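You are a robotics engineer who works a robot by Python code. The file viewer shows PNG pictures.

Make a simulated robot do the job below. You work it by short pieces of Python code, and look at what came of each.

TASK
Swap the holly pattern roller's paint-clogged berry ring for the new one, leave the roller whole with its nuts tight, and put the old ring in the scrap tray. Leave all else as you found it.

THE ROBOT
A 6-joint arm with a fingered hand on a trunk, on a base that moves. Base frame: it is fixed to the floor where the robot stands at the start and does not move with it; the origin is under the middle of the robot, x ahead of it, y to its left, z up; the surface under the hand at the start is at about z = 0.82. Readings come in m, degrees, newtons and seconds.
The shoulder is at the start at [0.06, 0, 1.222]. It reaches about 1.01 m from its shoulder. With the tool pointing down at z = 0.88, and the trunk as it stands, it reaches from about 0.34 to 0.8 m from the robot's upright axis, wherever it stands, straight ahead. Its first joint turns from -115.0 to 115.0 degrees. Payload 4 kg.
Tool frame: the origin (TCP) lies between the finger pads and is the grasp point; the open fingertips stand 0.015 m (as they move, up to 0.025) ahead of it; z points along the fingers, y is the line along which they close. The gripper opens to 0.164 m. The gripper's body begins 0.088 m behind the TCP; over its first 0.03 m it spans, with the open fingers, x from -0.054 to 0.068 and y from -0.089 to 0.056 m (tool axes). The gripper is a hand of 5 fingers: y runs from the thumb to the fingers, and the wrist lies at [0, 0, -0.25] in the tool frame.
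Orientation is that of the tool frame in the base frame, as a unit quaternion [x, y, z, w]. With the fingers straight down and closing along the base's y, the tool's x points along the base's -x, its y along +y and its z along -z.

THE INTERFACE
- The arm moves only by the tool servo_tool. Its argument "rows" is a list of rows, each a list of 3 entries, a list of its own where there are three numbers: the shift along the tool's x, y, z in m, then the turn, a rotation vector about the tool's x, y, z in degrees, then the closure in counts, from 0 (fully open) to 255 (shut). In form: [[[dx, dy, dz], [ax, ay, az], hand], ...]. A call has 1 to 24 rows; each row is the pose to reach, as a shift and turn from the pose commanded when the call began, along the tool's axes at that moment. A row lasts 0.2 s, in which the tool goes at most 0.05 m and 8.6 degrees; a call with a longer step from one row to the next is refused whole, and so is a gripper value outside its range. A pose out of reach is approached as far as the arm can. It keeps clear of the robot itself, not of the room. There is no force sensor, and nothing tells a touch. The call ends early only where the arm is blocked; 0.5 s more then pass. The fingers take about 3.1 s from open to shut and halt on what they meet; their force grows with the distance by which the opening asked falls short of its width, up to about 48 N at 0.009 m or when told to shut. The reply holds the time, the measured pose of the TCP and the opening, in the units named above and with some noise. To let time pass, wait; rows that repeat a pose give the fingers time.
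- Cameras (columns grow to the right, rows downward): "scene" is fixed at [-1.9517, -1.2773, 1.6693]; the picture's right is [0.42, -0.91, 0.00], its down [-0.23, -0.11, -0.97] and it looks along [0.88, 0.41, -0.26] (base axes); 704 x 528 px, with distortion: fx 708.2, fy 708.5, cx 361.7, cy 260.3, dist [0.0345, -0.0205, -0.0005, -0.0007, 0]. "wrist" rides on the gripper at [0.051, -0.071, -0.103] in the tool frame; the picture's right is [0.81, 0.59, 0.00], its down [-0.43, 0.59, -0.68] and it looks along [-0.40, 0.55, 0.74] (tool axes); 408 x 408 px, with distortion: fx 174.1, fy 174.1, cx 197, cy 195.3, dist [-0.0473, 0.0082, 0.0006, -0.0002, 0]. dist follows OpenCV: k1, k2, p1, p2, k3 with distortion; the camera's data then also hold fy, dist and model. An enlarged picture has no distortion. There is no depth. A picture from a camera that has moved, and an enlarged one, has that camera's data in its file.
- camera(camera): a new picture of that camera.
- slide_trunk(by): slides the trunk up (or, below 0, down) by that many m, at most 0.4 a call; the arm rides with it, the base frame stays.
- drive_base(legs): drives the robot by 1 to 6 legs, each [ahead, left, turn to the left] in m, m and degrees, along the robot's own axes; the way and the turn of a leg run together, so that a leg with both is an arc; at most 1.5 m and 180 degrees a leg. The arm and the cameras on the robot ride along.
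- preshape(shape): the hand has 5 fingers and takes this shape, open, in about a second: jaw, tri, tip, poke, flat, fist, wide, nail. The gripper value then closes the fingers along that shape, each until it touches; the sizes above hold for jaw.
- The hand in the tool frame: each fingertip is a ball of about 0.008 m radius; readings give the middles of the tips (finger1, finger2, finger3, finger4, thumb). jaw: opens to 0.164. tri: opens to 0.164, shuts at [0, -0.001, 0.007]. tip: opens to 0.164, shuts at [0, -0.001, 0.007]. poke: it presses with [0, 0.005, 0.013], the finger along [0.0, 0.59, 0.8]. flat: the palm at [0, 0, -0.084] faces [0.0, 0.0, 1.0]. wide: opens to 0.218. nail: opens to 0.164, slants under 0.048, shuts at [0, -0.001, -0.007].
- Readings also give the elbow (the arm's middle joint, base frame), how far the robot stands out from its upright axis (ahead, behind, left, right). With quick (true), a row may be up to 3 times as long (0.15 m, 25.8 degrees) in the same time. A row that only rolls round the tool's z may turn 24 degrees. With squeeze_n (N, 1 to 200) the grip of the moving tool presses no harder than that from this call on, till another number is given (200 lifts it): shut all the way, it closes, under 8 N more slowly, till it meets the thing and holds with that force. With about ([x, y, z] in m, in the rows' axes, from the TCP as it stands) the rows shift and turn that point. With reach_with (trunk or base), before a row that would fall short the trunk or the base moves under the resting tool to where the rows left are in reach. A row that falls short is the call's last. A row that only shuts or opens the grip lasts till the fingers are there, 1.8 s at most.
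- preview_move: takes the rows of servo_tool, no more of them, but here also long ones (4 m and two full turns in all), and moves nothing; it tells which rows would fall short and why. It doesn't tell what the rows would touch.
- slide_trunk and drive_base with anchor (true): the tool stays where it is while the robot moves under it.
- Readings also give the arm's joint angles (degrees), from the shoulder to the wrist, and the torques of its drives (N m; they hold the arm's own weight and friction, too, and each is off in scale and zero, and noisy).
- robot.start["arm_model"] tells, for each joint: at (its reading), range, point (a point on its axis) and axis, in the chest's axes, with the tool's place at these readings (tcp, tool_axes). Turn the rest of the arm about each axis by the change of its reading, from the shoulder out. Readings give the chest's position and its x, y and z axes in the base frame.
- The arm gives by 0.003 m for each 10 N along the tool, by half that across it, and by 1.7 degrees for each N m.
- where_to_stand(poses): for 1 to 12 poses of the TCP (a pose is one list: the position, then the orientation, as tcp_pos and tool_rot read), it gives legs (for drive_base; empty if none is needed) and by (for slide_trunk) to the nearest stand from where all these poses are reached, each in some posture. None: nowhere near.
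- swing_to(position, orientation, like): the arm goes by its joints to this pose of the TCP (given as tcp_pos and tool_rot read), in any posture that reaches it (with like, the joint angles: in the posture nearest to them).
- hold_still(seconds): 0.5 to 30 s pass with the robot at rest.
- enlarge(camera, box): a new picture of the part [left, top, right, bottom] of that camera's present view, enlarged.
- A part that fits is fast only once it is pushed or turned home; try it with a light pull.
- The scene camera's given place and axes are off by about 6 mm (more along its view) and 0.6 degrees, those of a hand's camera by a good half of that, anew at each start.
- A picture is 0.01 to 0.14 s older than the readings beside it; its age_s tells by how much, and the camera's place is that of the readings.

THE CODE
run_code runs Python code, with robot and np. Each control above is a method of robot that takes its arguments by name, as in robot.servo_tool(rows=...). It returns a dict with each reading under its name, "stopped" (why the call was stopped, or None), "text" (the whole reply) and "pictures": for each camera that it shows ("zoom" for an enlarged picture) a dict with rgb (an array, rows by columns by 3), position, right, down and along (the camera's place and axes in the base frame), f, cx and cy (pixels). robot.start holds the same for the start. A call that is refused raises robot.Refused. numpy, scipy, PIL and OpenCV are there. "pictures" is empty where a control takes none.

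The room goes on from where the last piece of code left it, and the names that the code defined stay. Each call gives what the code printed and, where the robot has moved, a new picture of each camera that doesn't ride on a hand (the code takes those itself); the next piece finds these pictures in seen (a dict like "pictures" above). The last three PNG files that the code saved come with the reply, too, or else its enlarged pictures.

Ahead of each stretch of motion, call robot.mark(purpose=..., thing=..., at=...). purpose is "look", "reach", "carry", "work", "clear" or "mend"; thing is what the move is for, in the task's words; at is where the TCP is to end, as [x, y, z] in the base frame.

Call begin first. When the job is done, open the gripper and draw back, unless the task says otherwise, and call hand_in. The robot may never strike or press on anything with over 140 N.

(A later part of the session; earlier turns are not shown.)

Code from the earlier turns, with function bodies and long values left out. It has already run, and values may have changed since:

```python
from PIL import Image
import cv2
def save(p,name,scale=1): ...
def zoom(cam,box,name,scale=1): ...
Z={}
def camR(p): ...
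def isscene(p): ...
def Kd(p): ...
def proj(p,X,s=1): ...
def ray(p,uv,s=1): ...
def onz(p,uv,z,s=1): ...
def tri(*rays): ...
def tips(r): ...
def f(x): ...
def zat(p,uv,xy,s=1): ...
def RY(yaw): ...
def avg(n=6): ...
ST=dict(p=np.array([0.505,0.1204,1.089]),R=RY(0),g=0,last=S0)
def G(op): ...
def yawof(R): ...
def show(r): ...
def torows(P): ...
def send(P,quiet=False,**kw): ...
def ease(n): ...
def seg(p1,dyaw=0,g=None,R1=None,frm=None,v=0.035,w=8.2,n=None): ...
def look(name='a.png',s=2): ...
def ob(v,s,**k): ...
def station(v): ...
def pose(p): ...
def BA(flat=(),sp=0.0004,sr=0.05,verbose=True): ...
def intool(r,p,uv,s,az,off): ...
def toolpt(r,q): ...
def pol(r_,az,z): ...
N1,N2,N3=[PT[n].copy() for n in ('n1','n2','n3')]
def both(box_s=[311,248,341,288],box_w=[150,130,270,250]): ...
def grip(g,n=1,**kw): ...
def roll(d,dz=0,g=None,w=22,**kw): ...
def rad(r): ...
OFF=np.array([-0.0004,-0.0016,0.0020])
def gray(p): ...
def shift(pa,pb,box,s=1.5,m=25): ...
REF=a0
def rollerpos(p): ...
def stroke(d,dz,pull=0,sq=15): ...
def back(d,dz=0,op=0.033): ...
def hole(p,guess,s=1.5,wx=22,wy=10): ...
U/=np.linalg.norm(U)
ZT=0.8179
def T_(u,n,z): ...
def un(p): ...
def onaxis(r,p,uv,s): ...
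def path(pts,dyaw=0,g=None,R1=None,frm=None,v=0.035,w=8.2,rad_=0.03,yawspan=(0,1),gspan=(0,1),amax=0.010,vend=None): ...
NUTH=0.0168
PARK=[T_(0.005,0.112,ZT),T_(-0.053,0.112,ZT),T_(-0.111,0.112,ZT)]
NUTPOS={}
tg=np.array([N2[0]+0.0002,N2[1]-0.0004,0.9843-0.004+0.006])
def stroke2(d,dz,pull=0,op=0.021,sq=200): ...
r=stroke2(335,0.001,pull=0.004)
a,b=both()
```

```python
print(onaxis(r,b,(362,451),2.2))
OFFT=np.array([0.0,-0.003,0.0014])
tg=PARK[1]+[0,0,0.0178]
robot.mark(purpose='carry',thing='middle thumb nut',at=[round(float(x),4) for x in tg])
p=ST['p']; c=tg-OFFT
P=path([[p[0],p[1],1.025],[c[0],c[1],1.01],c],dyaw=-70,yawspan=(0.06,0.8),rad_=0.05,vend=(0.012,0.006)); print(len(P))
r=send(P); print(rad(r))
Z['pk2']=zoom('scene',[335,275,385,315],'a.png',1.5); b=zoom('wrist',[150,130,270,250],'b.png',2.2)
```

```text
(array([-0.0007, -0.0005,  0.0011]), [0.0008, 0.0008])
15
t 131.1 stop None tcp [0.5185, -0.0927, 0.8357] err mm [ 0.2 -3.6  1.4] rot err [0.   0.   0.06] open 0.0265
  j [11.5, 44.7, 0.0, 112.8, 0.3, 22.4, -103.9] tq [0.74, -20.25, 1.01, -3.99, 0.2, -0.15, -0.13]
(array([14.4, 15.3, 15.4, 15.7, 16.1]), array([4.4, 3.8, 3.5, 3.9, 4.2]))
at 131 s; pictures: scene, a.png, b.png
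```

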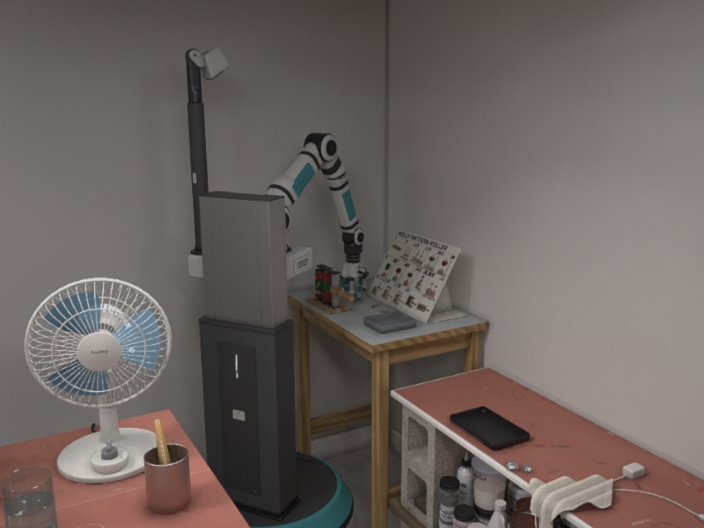

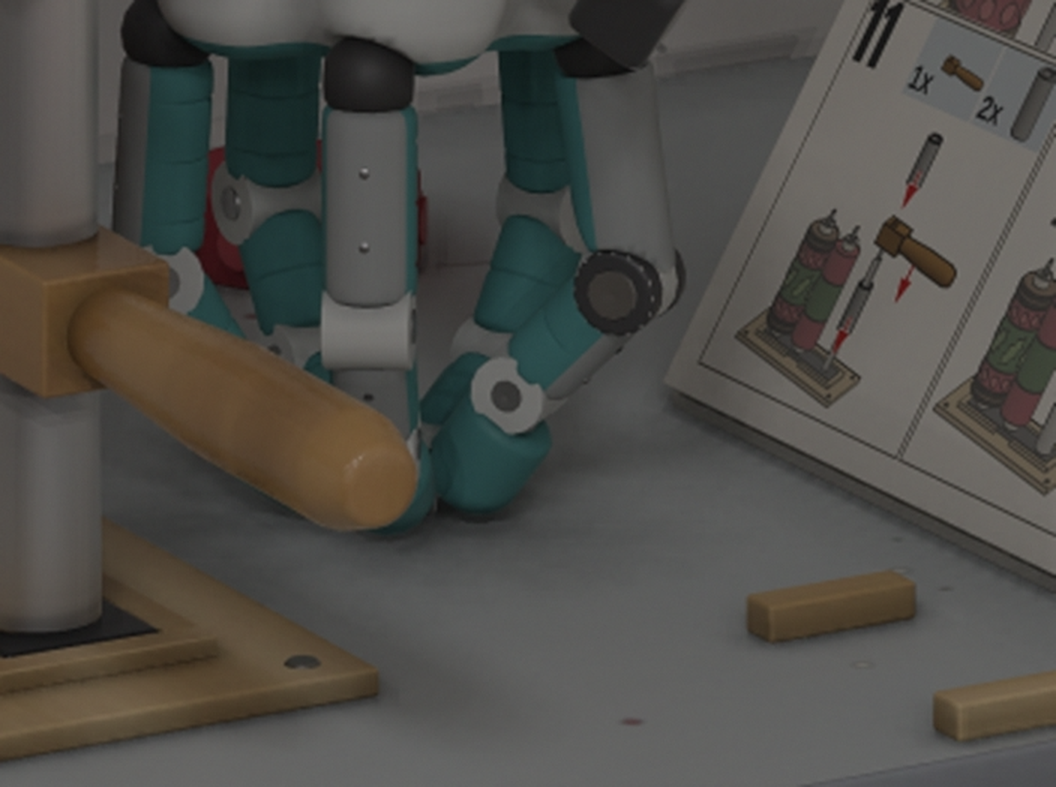

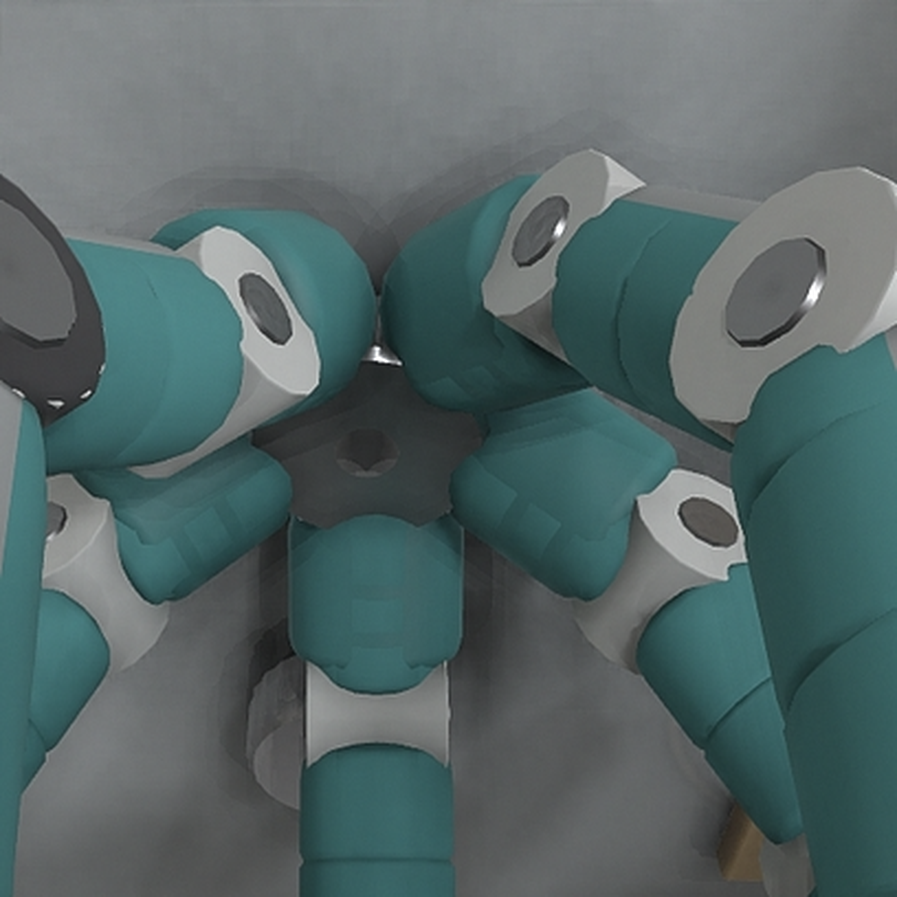

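```python
robot.mark(purpose='clear',thing='middle thumb nut',at=[0.518,-0.093,0.836])
P=seg(ST['p']+[0,0,-0.0005],n=1); P+=[(P[-1][0],P[-1][1],G(0.040))]
r=send(P); print(rad(r))
b=zoom('wrist',[150,130,270,250],'b.png',2.2)
```

```text
t 132.8 stop None tcp [0.5184, -0.0929, 0.8362] err mm [ 0.1 -3.8  2.4] rot err [ 0.12 -0.11  0.29] open 0.0402
  j [11.5, 44.6, 0.0, 112.9, 0.5, 22.4, -104.2] tq [0.96, -20.47, 0.82, -3.65, 0.34, -0.12, -0.16]
(array([28.2, 27.2, 27.1, 26.9, 26.4]), array([6. , 5.5, 6.6, 6.7, 5.7]))
at 133 s; pictures: scene, b.png
```

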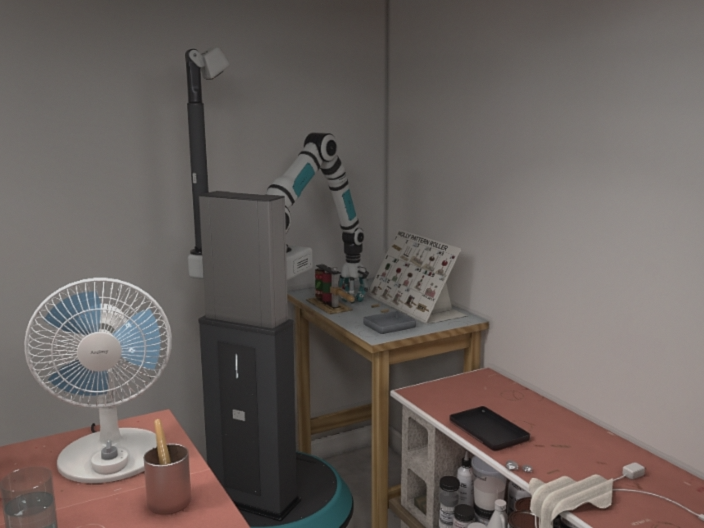

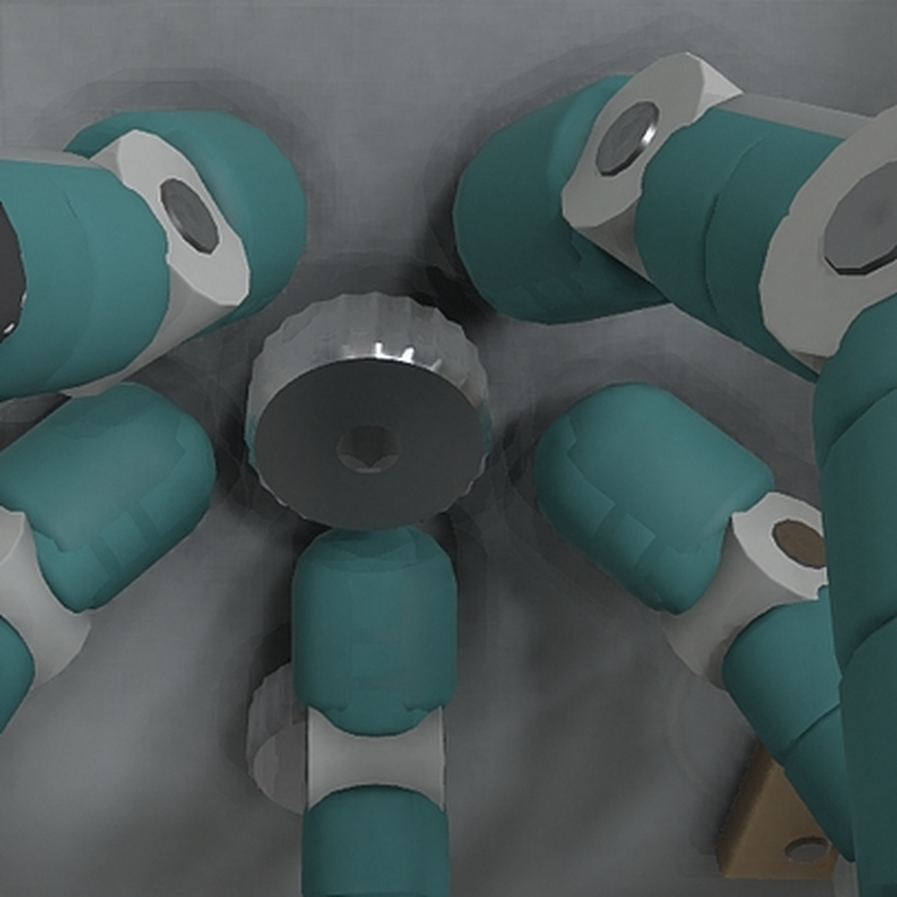

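```python
NUTPOS[2]=onz(b,(368,448),ZT+NUTH,2.2); print(NUTPOS[2],yawof(ST['R']))
OFF=np.array([-0.0004,-0.0026,0.0016])
tg=np.array([N3[0],N3[1]-0.0003,0.9843+0.002])
robot.mark(purpose='reach',thing='handle-side thumb nut',at=[round(float(x),4) for x in tg])
p=ST['p']; c=tg-OFF
P=path([[p[0],p[1],1.025],[c[0],c[1],1.035],c+[0,0,0.02]],dyaw=-160,yawspan=(0.42,1),g=G(0.038),gspan=(0.3,0.31),rad_=0.05); 
P=[(q,R,ST['g']) for q,R,g in P]
P+=seg(c,frm=P[-1],n=3); print(len(P))
r=send(P); print(rad(r))
a,b=both(box_s=[316,250,346,290]); REF3=a
```

```text
[ 0.5195 -0.0937  0.8347] 2.0000000000000324
30
t 139.7 stop None tcp [0.3923, -0.0747, 0.987] err mm [-1.3 -2.5  2.3] rot err [-0.07  0.34 -0.1 ] open 0.0402
  j [12.7, 9.9, 0.0, 138.9, -0.3, 31.4, 55.7] tq [1.08, -12.23, 0.74, -4.86, 0.31, -0.08, -0.17]
(array([28.3, 27.6, 27.4, 26.9, 26.4]), array([6.9, 6.6, 6.6, 6.7, 5.7]))
at 140 s; pictures: scene, a.png, b.png
```

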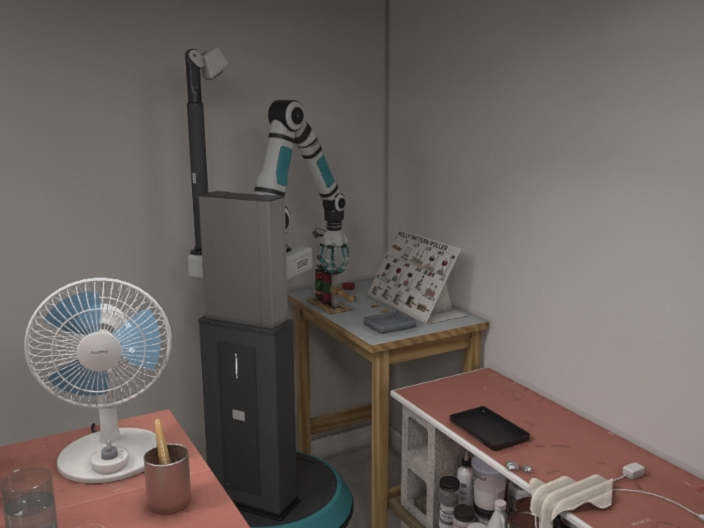

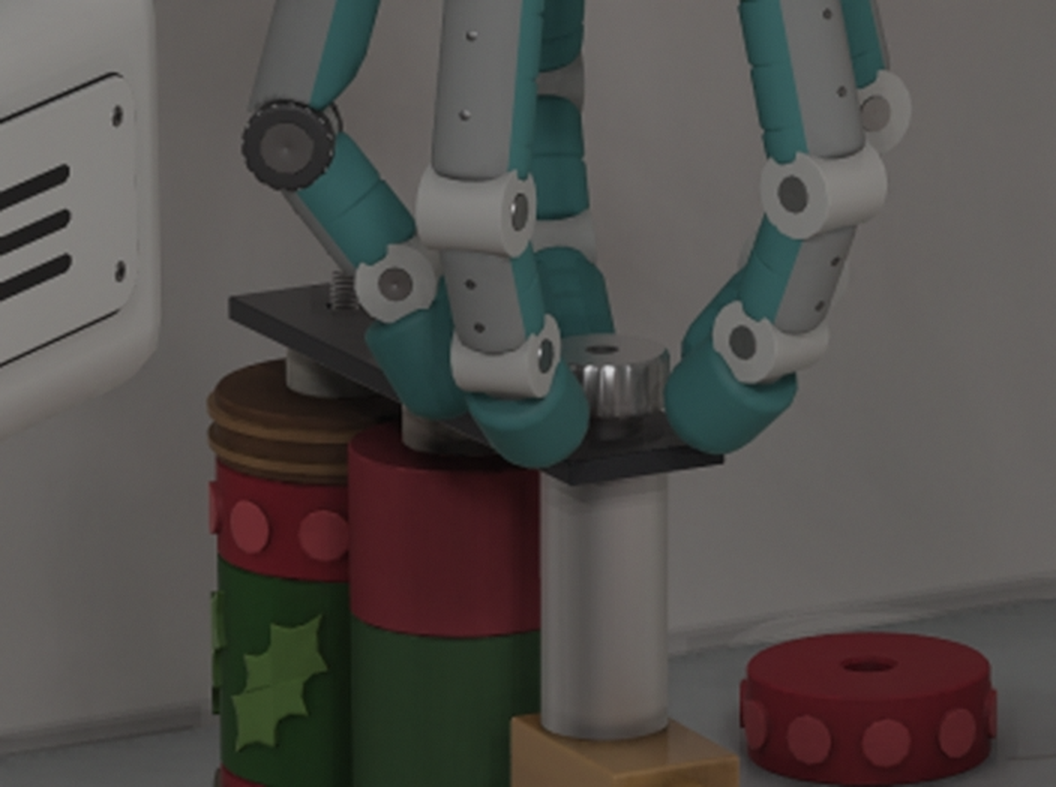

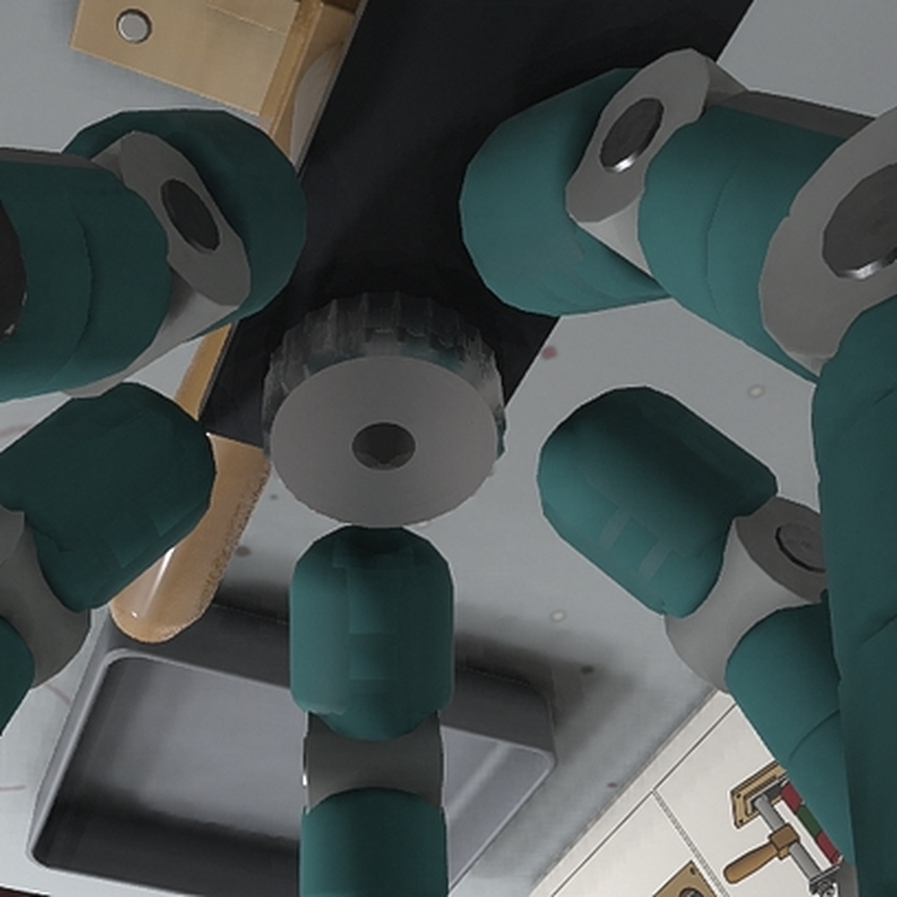

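```python
robot.mark(purpose='work',thing='handle-side thumb nut',at=[round(float(x),4) for x in tg])
BS3=[316,250,346,290]
def rollerpos3(p): return dict(pat=shift(REF3,p,(200,480,340,760)),handle=shift(REF3,p,(500,690,745,780),m=12))
print(hole(REF3,(601,349)))
r=stroke(222,0.0006,sq=30)
r=back(-335,op=0.036)
a,b=both(box_s=BS3); Image.open('a.png').save('c.png'); print(hole(a,(601,346)),rollerpos3(a))
```

```text
[601.1 349.5]
t 144.2 stop None tcp [0.3942, -0.0738, 0.9872] err mm [ 0.6 -1.6  1.9] rot err [-0.22  0.13  0.42] open 0.0168
  j [12.6, 9.9, 0.0, 139.0, -0.3, 31.2, -166.8] tq [2.65, -11.67, 0.74, -5.1, -0.22, 0.36, -0.15]
(array([14.4, 19.3, 19.4, 16.2, 11. ]), array([ 3.1, -3. ,  1.8, -3.3,  3.5]))
t 149.4 stop None tcp [0.3932, -0.0755, 0.9865] err mm [-0.4 -3.3  1.2] rot err [ 0.08  0.08 -0.3 ] open 0.0375
  j [13.0, 9.8, 0.0, 138.9, 0.3, 31.4, 167.9] tq [0.81, -11.52, 0.83, -5.42, 0.11, -0.03, -0.13]
(array([26. , 25.9, 26.4, 25.7, 26.4]), array([5.3, 7.1, 5.7, 6.4, 5.6]))
[586.7 347.8] {'pat': array([0.5 , 0.07, 0.99]), 'handle': array([0.07, 0.02, 0.99])}
at 149 s; pictures: scene, a.png, b.png, c.png
```

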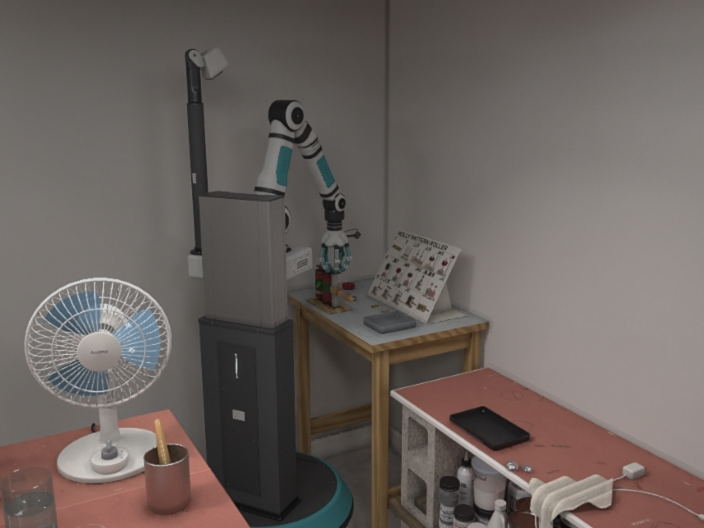

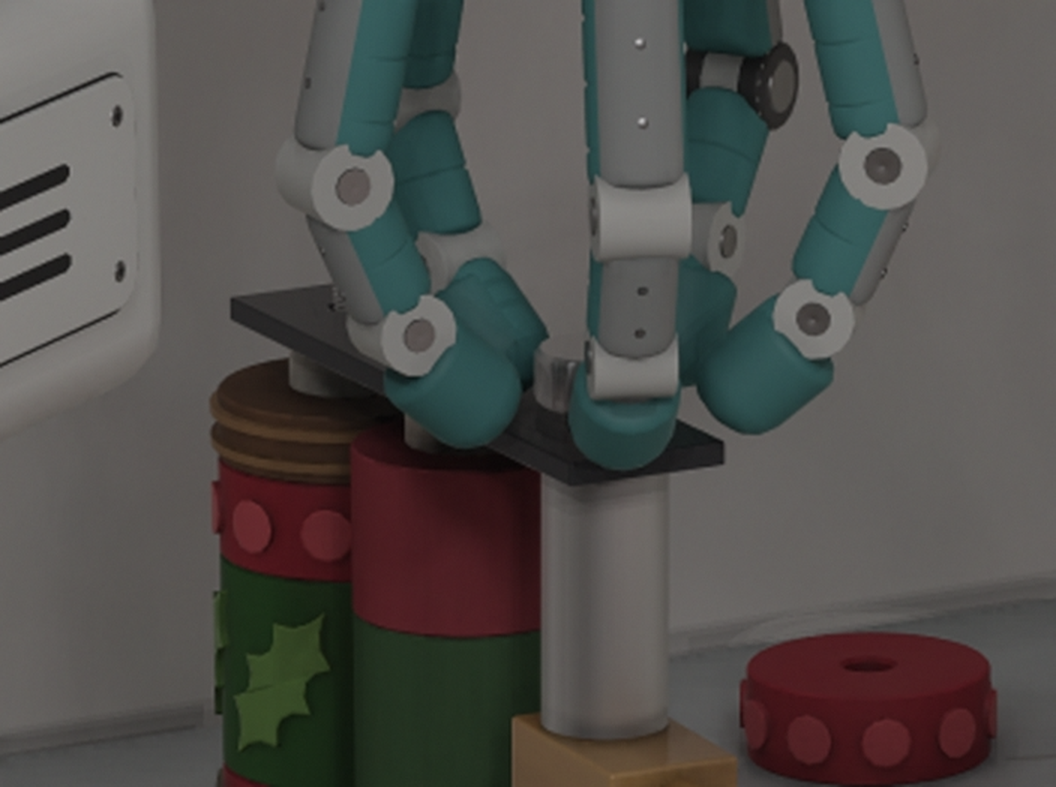

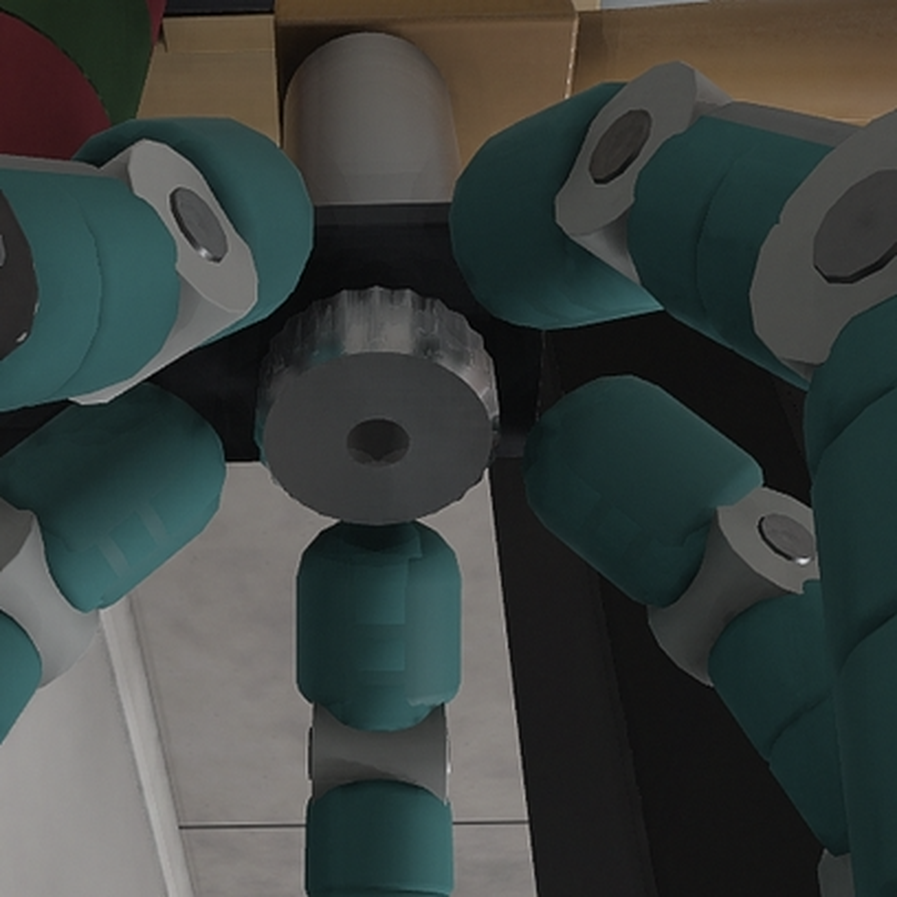

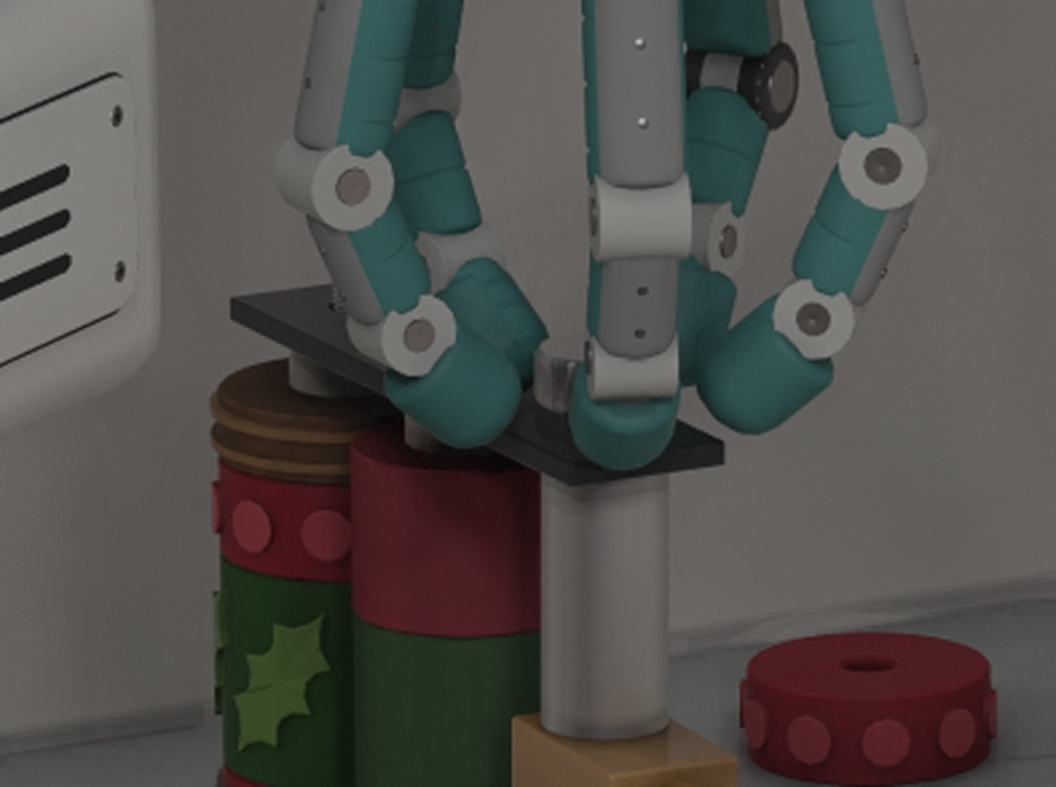

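```python
za=zoom('scene',[322,261,342,276],'a.png',1)
def crop(p,X,w=60,h=50,k=6):
    u=proj(p,X)[0]; s=p['f']/9000
    M=np.array([[s/k*1.0,0,u[0]-w*s],[0,s/k*1.0,u[1]-h*s]])
    return cv2.warpAffine(np.asarray(p['rgb']).astype(np.uint8),M,(2*w*k,2*h*k),flags=cv2.INTER_CUBIC|cv2.WARP_INVERSE_MAP)
X=N3+[0,0,-0.008]
im=np.hstack([crop(REF,X),crop(a,X)]); im=np.clip(im.astype(float)*1.8,0,255).astype(np.uint8)
for y in range(0,600,40): im[y,::4]=(255,255,0)
Image.fromarray(im).save('b.png')
```

```text
at 149 s; pictures: a.png, b.png
```

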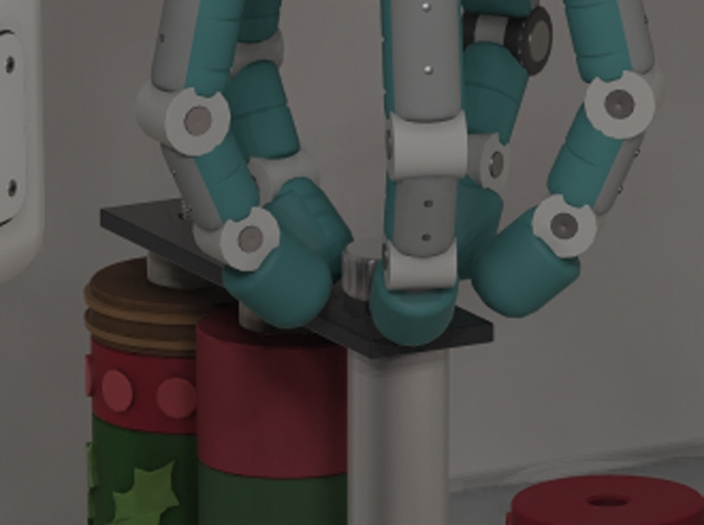

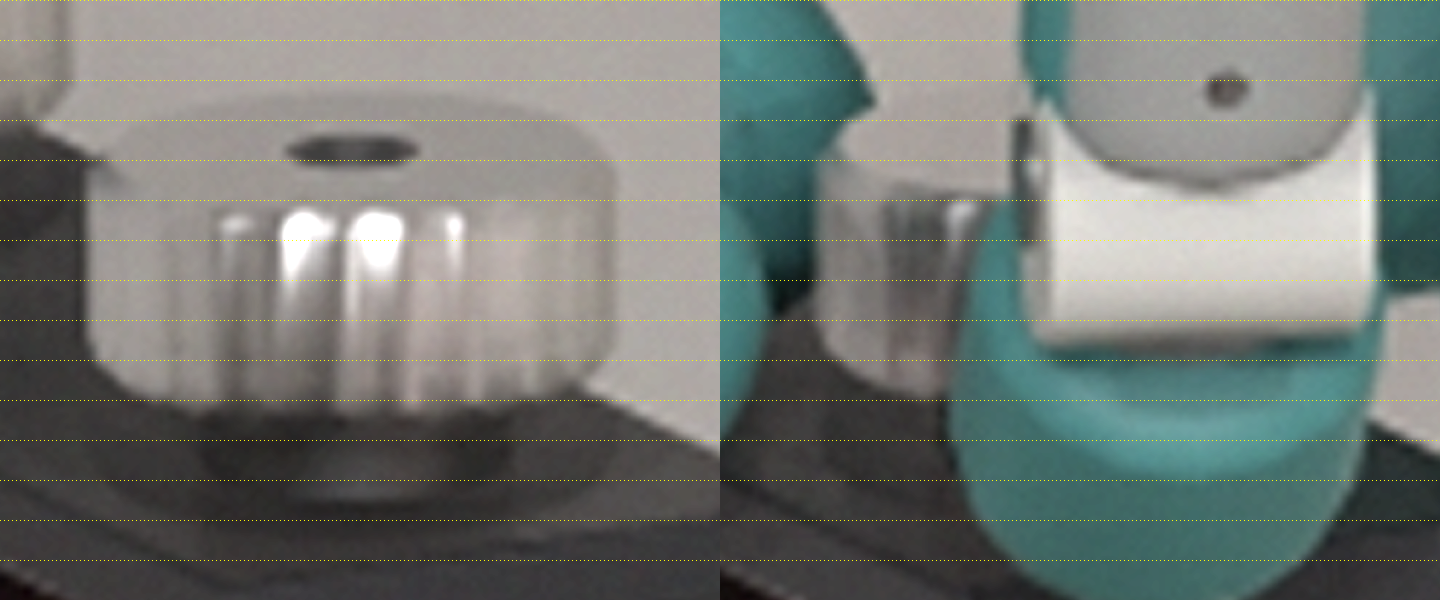

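```python
def stroke3(d,dz,pre=0,pull=0,op=0.021,sq=18):
    f=(ST['p']+[0,0,pre],ST['R'],ST['g']); P=[f] if pre else []
    P+=[(f[0],f[1],G(op))]; P+=seg(f[0]+[0,0,dz],dyaw=d,w=22,frm=P[-1])
    if pull: P+=seg(P[-1][0]+[0,0,pull],frm=P[-1],n=1)
    r=send(P,squeeze_n=sq); print(rad(r)); return r
ims=[]
for i in range(3):
    r=stroke3(335,0.00093,pre=-0.0012 if i==0 else 0)
    r=back(-335,op=0.036)
    a,b=both(box_s=BS3); print(rollerpos3(a)); ims.append(crop(a,X,w=40))
im=np.hstack(ims); im=np.clip(im.astype(float)*1.8,0,255).astype(np.uint8)
for y in range(0,600,40): im[y,::4]=(255,255,0)
Image.fromarray(im).save('c.png')
```

```text
t 155.0 stop None tcp [0.3933, -0.0754, 0.9856] err mm [-0.3 -3.2  0.6] rot err [-0.1  -0.06 -0.15] open 0.0265
  j [12.7, 9.6, 0.0, 139.4, -0.1, 30.7, -166.4] tq [0.51, -13.69, 0.63, -6.43, 0.18, -0.09, -0.08]
(array([16.8, 17.6, 17.6, 18. , 18.3]), array([4.7, 5.5, 4.3, 4.7, 5.4]))
t 160.7 stop None tcp [0.3927, -0.0743, 0.9876] err mm [-0.9 -2.1  2.6] rot err [ 0.08 -0.24 -0.13] open 0.036
  j [12.8, 9.5, 0.0, 139.2, 0.3, 31.1, 168.1] tq [0.87, -11.19, 0.8, -5.29, 0.22, -0.17, -0.12]
(array([25.1, 26.7, 24. , 25.4, 24.3]), array([6.3, 6.2, 6.1, 6.3, 5.7]))
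{'pat': array([-0.2 , -0.06,  0.99]), 'handle': array([-0.21, -0.04,  0.99])}
t 165.6 stop None tcp [0.3933, -0.0746, 0.9869] err mm [-0.3 -2.4  0.9] rot err [-0.12  0.19  0.17] open 0.0256
  j [12.6, 9.7, 0.0, 138.9, -0.2, 31.4, -166.5] tq [0.79, -11.83, 0.6, -4.91, 0.2, 0.22, -0.05]
(array([18.5, 19. , 17.3, 17.7, 18.4]), array([6.2, 5. , 4.5, 5.2, 4.9]))
t 170.7 stop None tcp [0.3929, -0.0747, 0.9882] err mm [-0.7 -2.5  2.2] rot err [-0.32  0.16 -0.13] open 0.037
  j [12.4, 9.5, 0.0, 139.0, -0.5, 31.4, 169.2] tq [1.27, -11.72, 0.65, -4.97, 0.11, 0.0, -0.13]
(array([25.8, 25.9, 26.1, 24.9, 26.3]), array([6.8, 5.3, 6.2, 6.3, 6. ]))
{'pat': array([-0.47,  0.02,  0.99]), 'handle': array([-0.64, -0.  ,  0.97])}
t 175.6 stop None tcp [0.3946, -0.074, 0.9881] err mm [ 1.  -1.8  1.2] rot err [-0.1  -0.06  0.01] open 0.0268
  j [12.6, 9.5, 0.0, 139.1, -0.2, 31.4, -166.6] tq [0.36, -11.31, 0.9, -5.52, 0.3, -0.1, -0.11]
(array([19.1, 18.4, 17. , 18. , 17.7]), array([5.5, 5.3, 4.6, 4.4, 4.9]))
t 180.6 stop None tcp [0.3927, -0.073, 0.9889] err mm [-0.9 -0.8  2. ] rot err [ 0.    0.32 -0.05] open 0.0362
  j [12.5, 9.4, 0.0, 139.0, -0.2, 31.8, 168.8] tq [1.32, -11.91, 0.61, -5.42, 0.32, 0.0, -0.16]
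(array([26.4, 26.5, 24.6, 26. , 26.4]), array([6.9, 6.4, 7. , 7.4, 5.8]))
{'pat': array([-0.52,  0.04,  0.99]), 'handle': array([-0.66,  0.02,  0.97])}
at 181 s; pictures: scene, a.png, b.png, c.png
```

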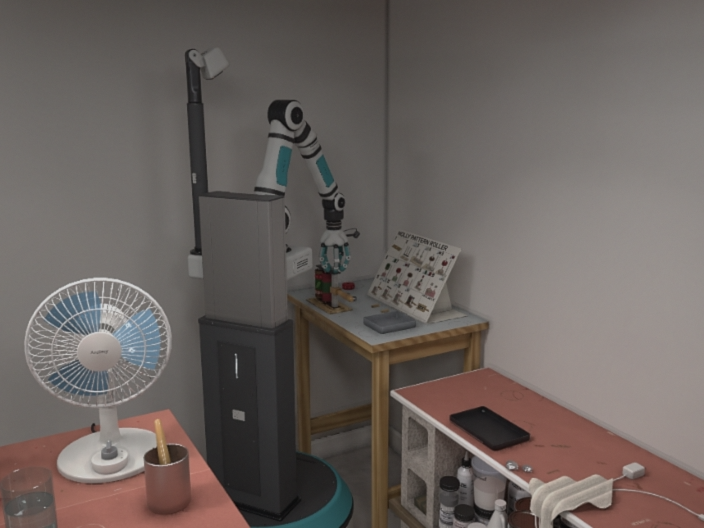

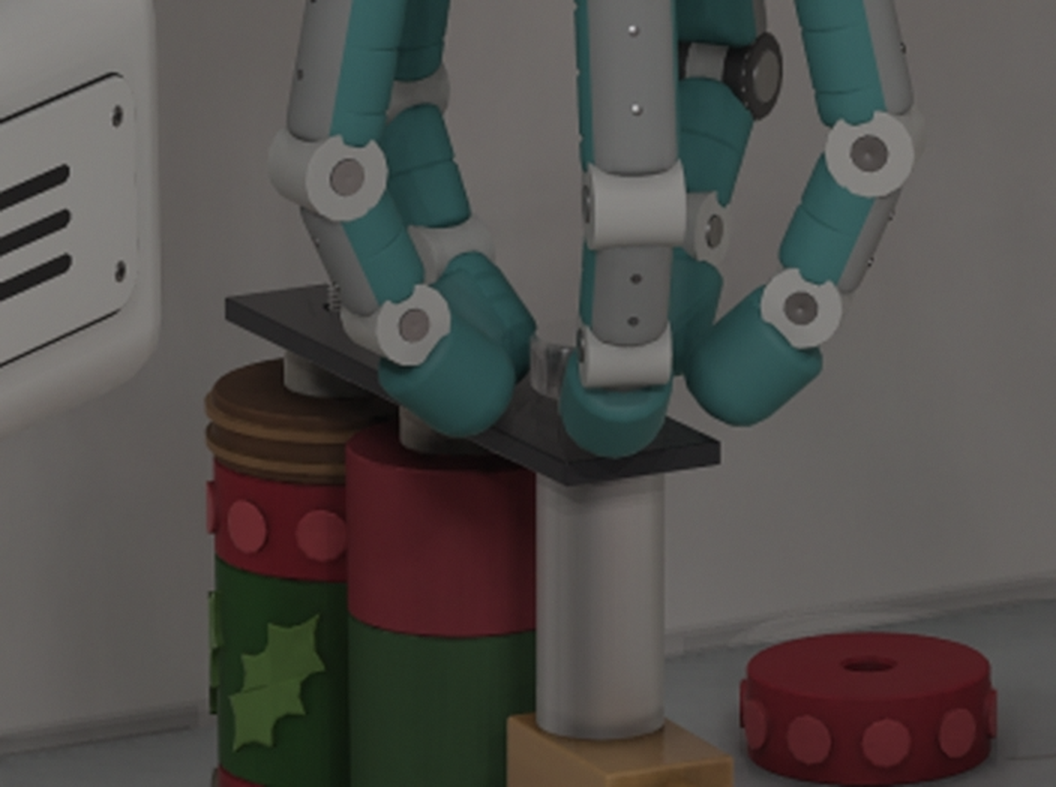

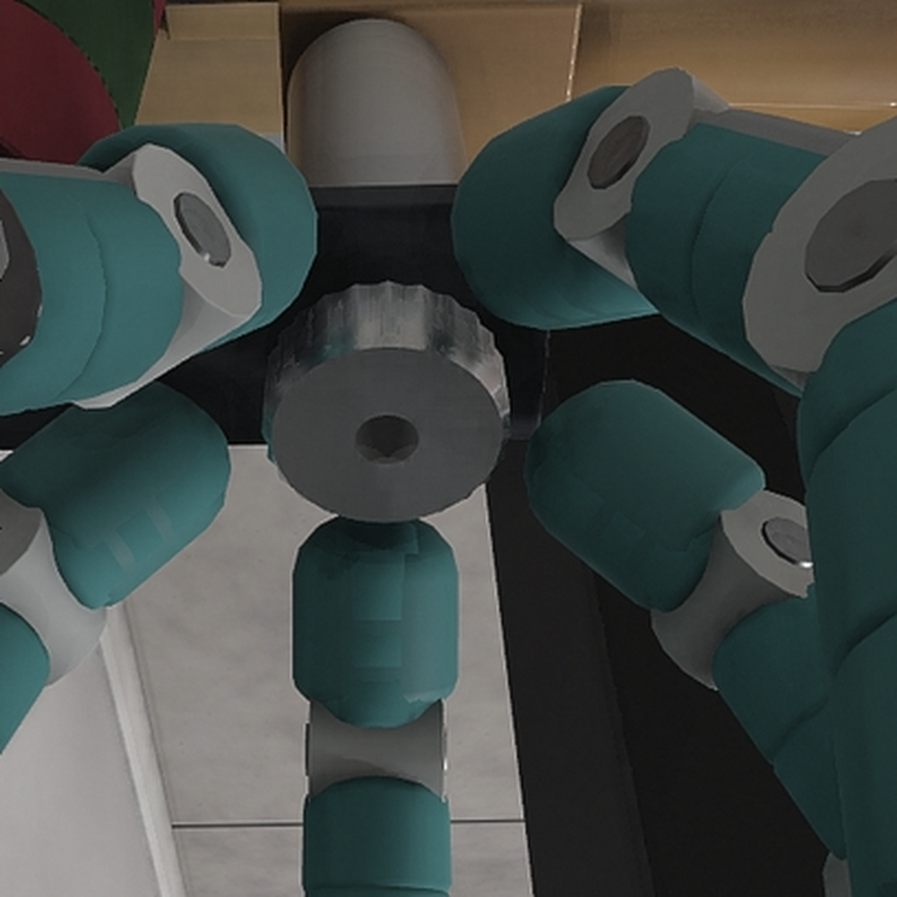

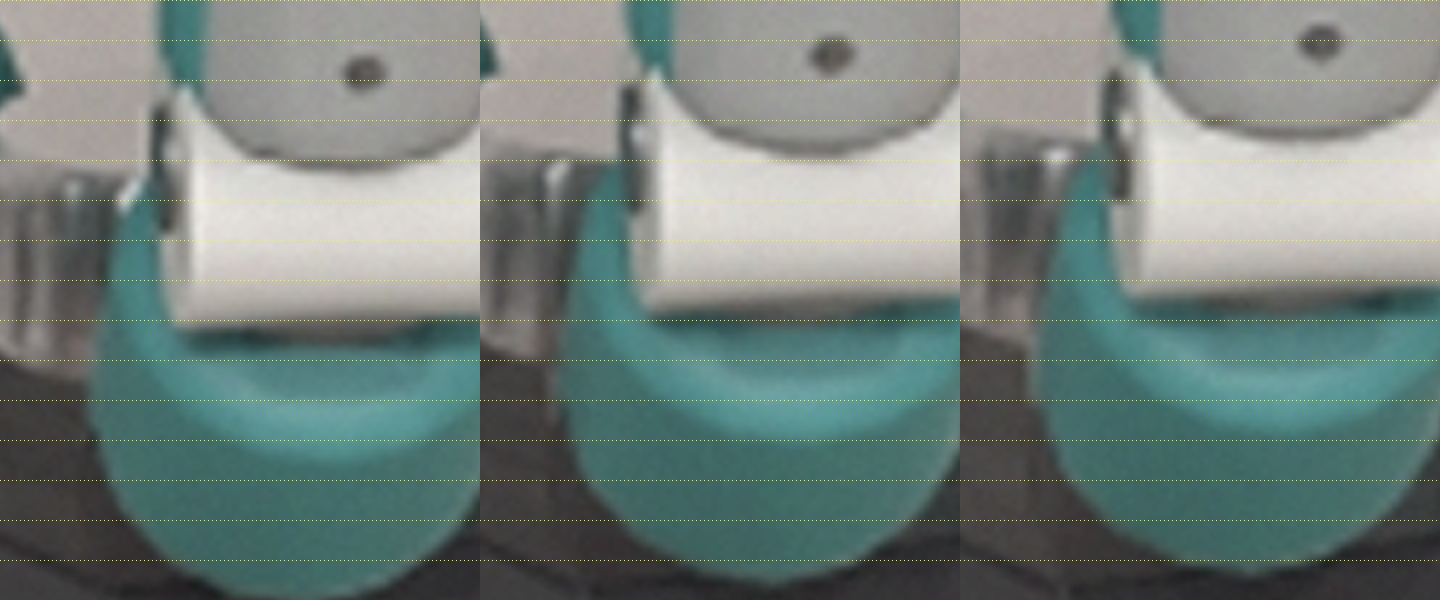

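```python
r=stroke3(335,0.001,pre=-0.0005,pull=0.004)
a,b=both(box_s=BS3); print(rollerpos3(a))
```

```text
t 185.7 stop None tcp [0.3931, -0.0727, 0.9924] err mm [-0.5 -0.5  1. ] rot err [-0.22  0.13  0.27] open 0.0244
  j [12.5, 8.8, 0.0, 139.0, -0.4, 32.3, -166.4] tq [0.8, -11.11, 0.88, -5.31, 0.23, -0.07, -0.04]
(array([17.4, 16.1, 15.4, 15.7, 15.8]), array([5.3, 3.4, 4.1, 3.9, 5.1]))
{'pat': array([-0.36,  0.04,  0.99]), 'handle': array([-0.52, -0.01,  0.98])}
at 186 s; pictures: scene, a.png, b.png
```

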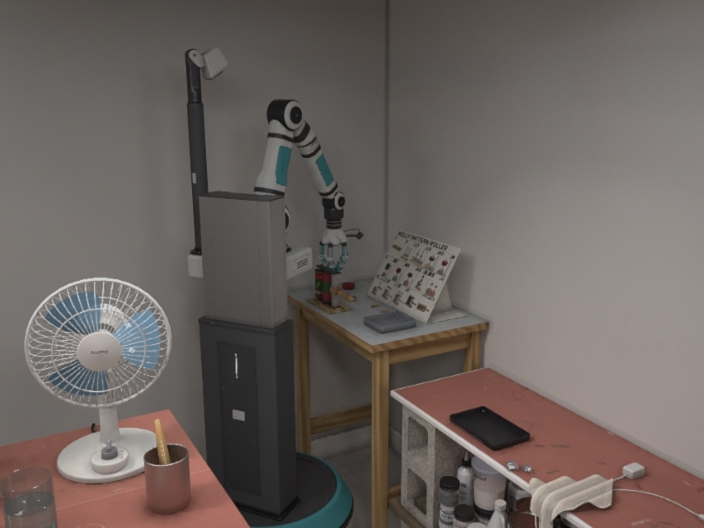

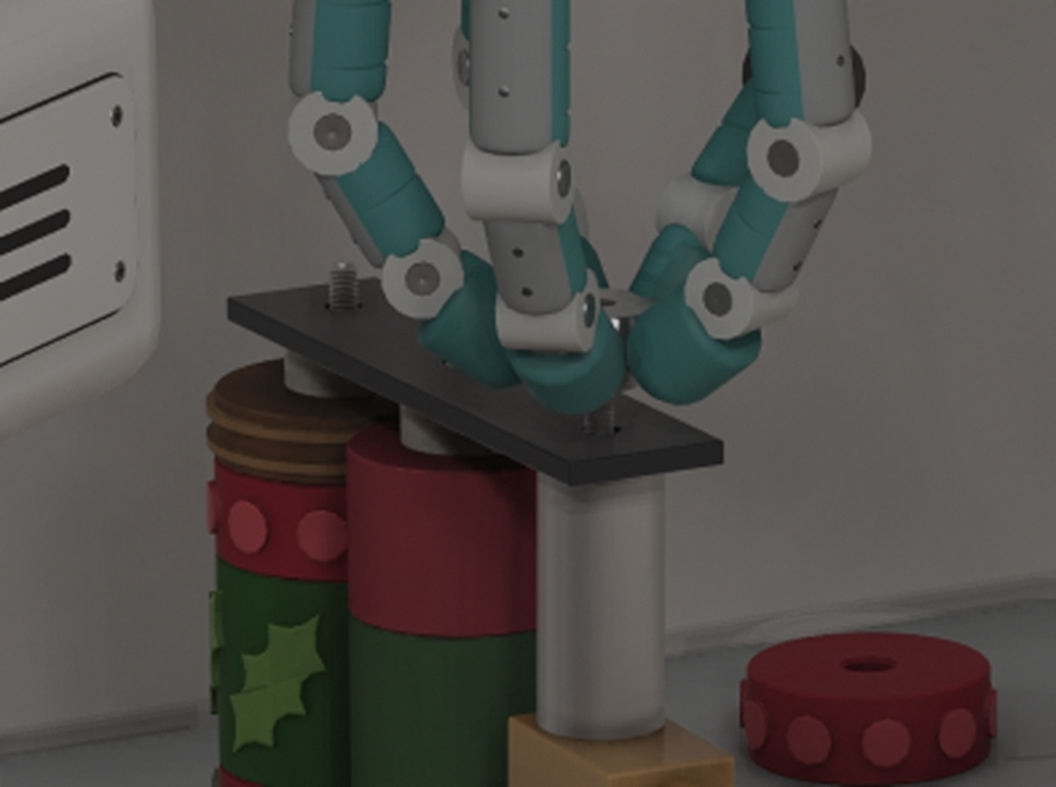

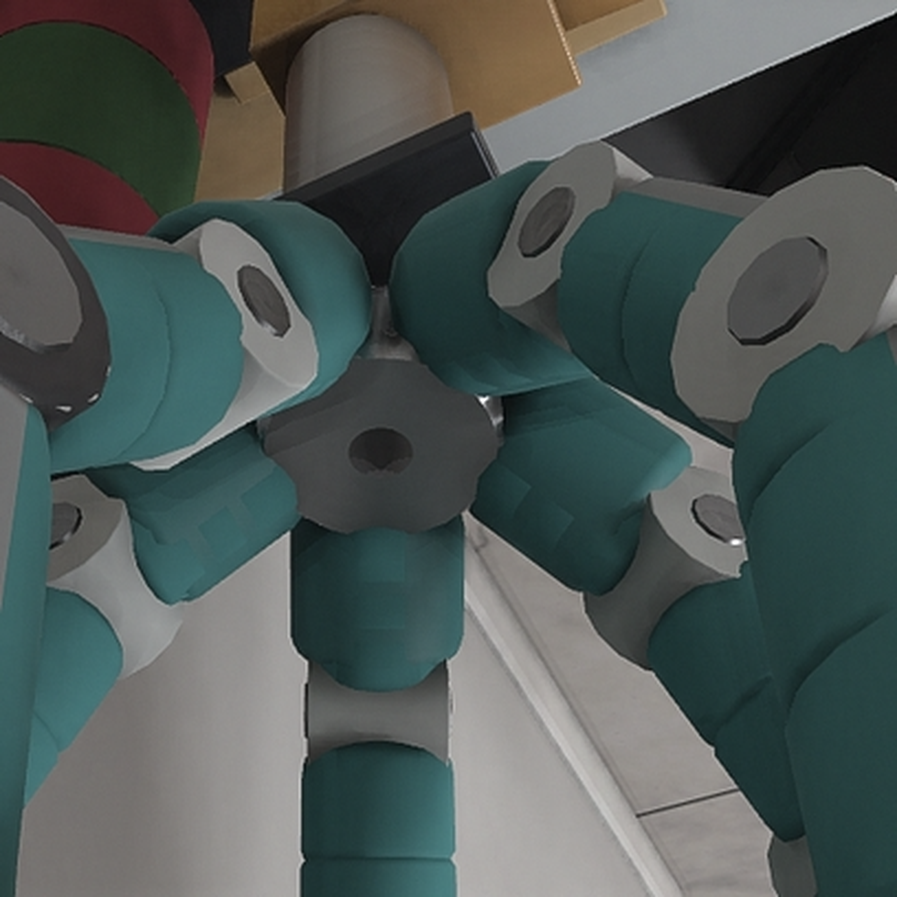

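```python
print(onaxis(r,b,(380,450),2.2))
tg=PARK[2]+[0,0,0.0175]
robot.mark(purpose='carry',thing='handle-side thumb nut',at=[round(float(x),4) for x in tg])
p=ST['p']; c=tg-np.array([0,-0.003,0.0016])
YB=np.degrees(np.arctan2(U[1],U[0]))
P=path([[p[0],p[1],1.025],[c[0],c[1],1.01],c],dyaw=YB-64,yawspan=(0.06,0.8),rad_=0.05,vend=(0.012,0.006)); print(len(P))
r=send(P); print(rad(r))
b=zoom('wrist',[150,130,270,250],'c.png',2.2)
robot.mark(purpose='clear',thing='handle-side thumb nut',at=[round(float(x),4) for x in tg])
r=grip(G(0.040)); print(rad(r))
Z['pk3']=zoom('scene',[335,275,385,315],'a.png',1.5); b=zoom('wrist',[150,130,270,250],'b.png',2.2)
```

```text
(array([0.0008, 0.0005, 0.0022]), [0.0009, 0.0009])
13
t 188.6 stop None tcp [0.4838, -0.1379, 0.8354] err mm [-0.8 -1.6  1.6] rot err [ 0.05 -0.1  -0.07] open 0.0239
  j [18.2, 43.1, 0.0, 116.9, 0.4, 19.9, -162.9] tq [0.96, -19.9, 0.79, -3.3, 0.2, -0.18, -0.09]
(array([17.4, 15.2, 15.8, 15.6, 17.2]), array([5.3, 5.2, 4.8, 5. , 5.1]))
t 190.2 stop None tcp [0.4837, -0.1379, 0.8356] err mm [-0.9 -1.6  1.8] rot err [ 0.05 -0.1  -0.07] open 0.0398
  j [18.2, 43.1, 0.0, 117.0, 0.4, 19.9, -162.9] tq [0.78, -19.9, 0.83, -3.58, 0.22, -0.11, -0.1]
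(array([27.8, 26.9, 27.7, 26.6, 26.7]), array([5.7, 6.1, 6. , 5.9, 6.1]))
at 190 s; pictures: scene, c.png, a.png, b.png
```

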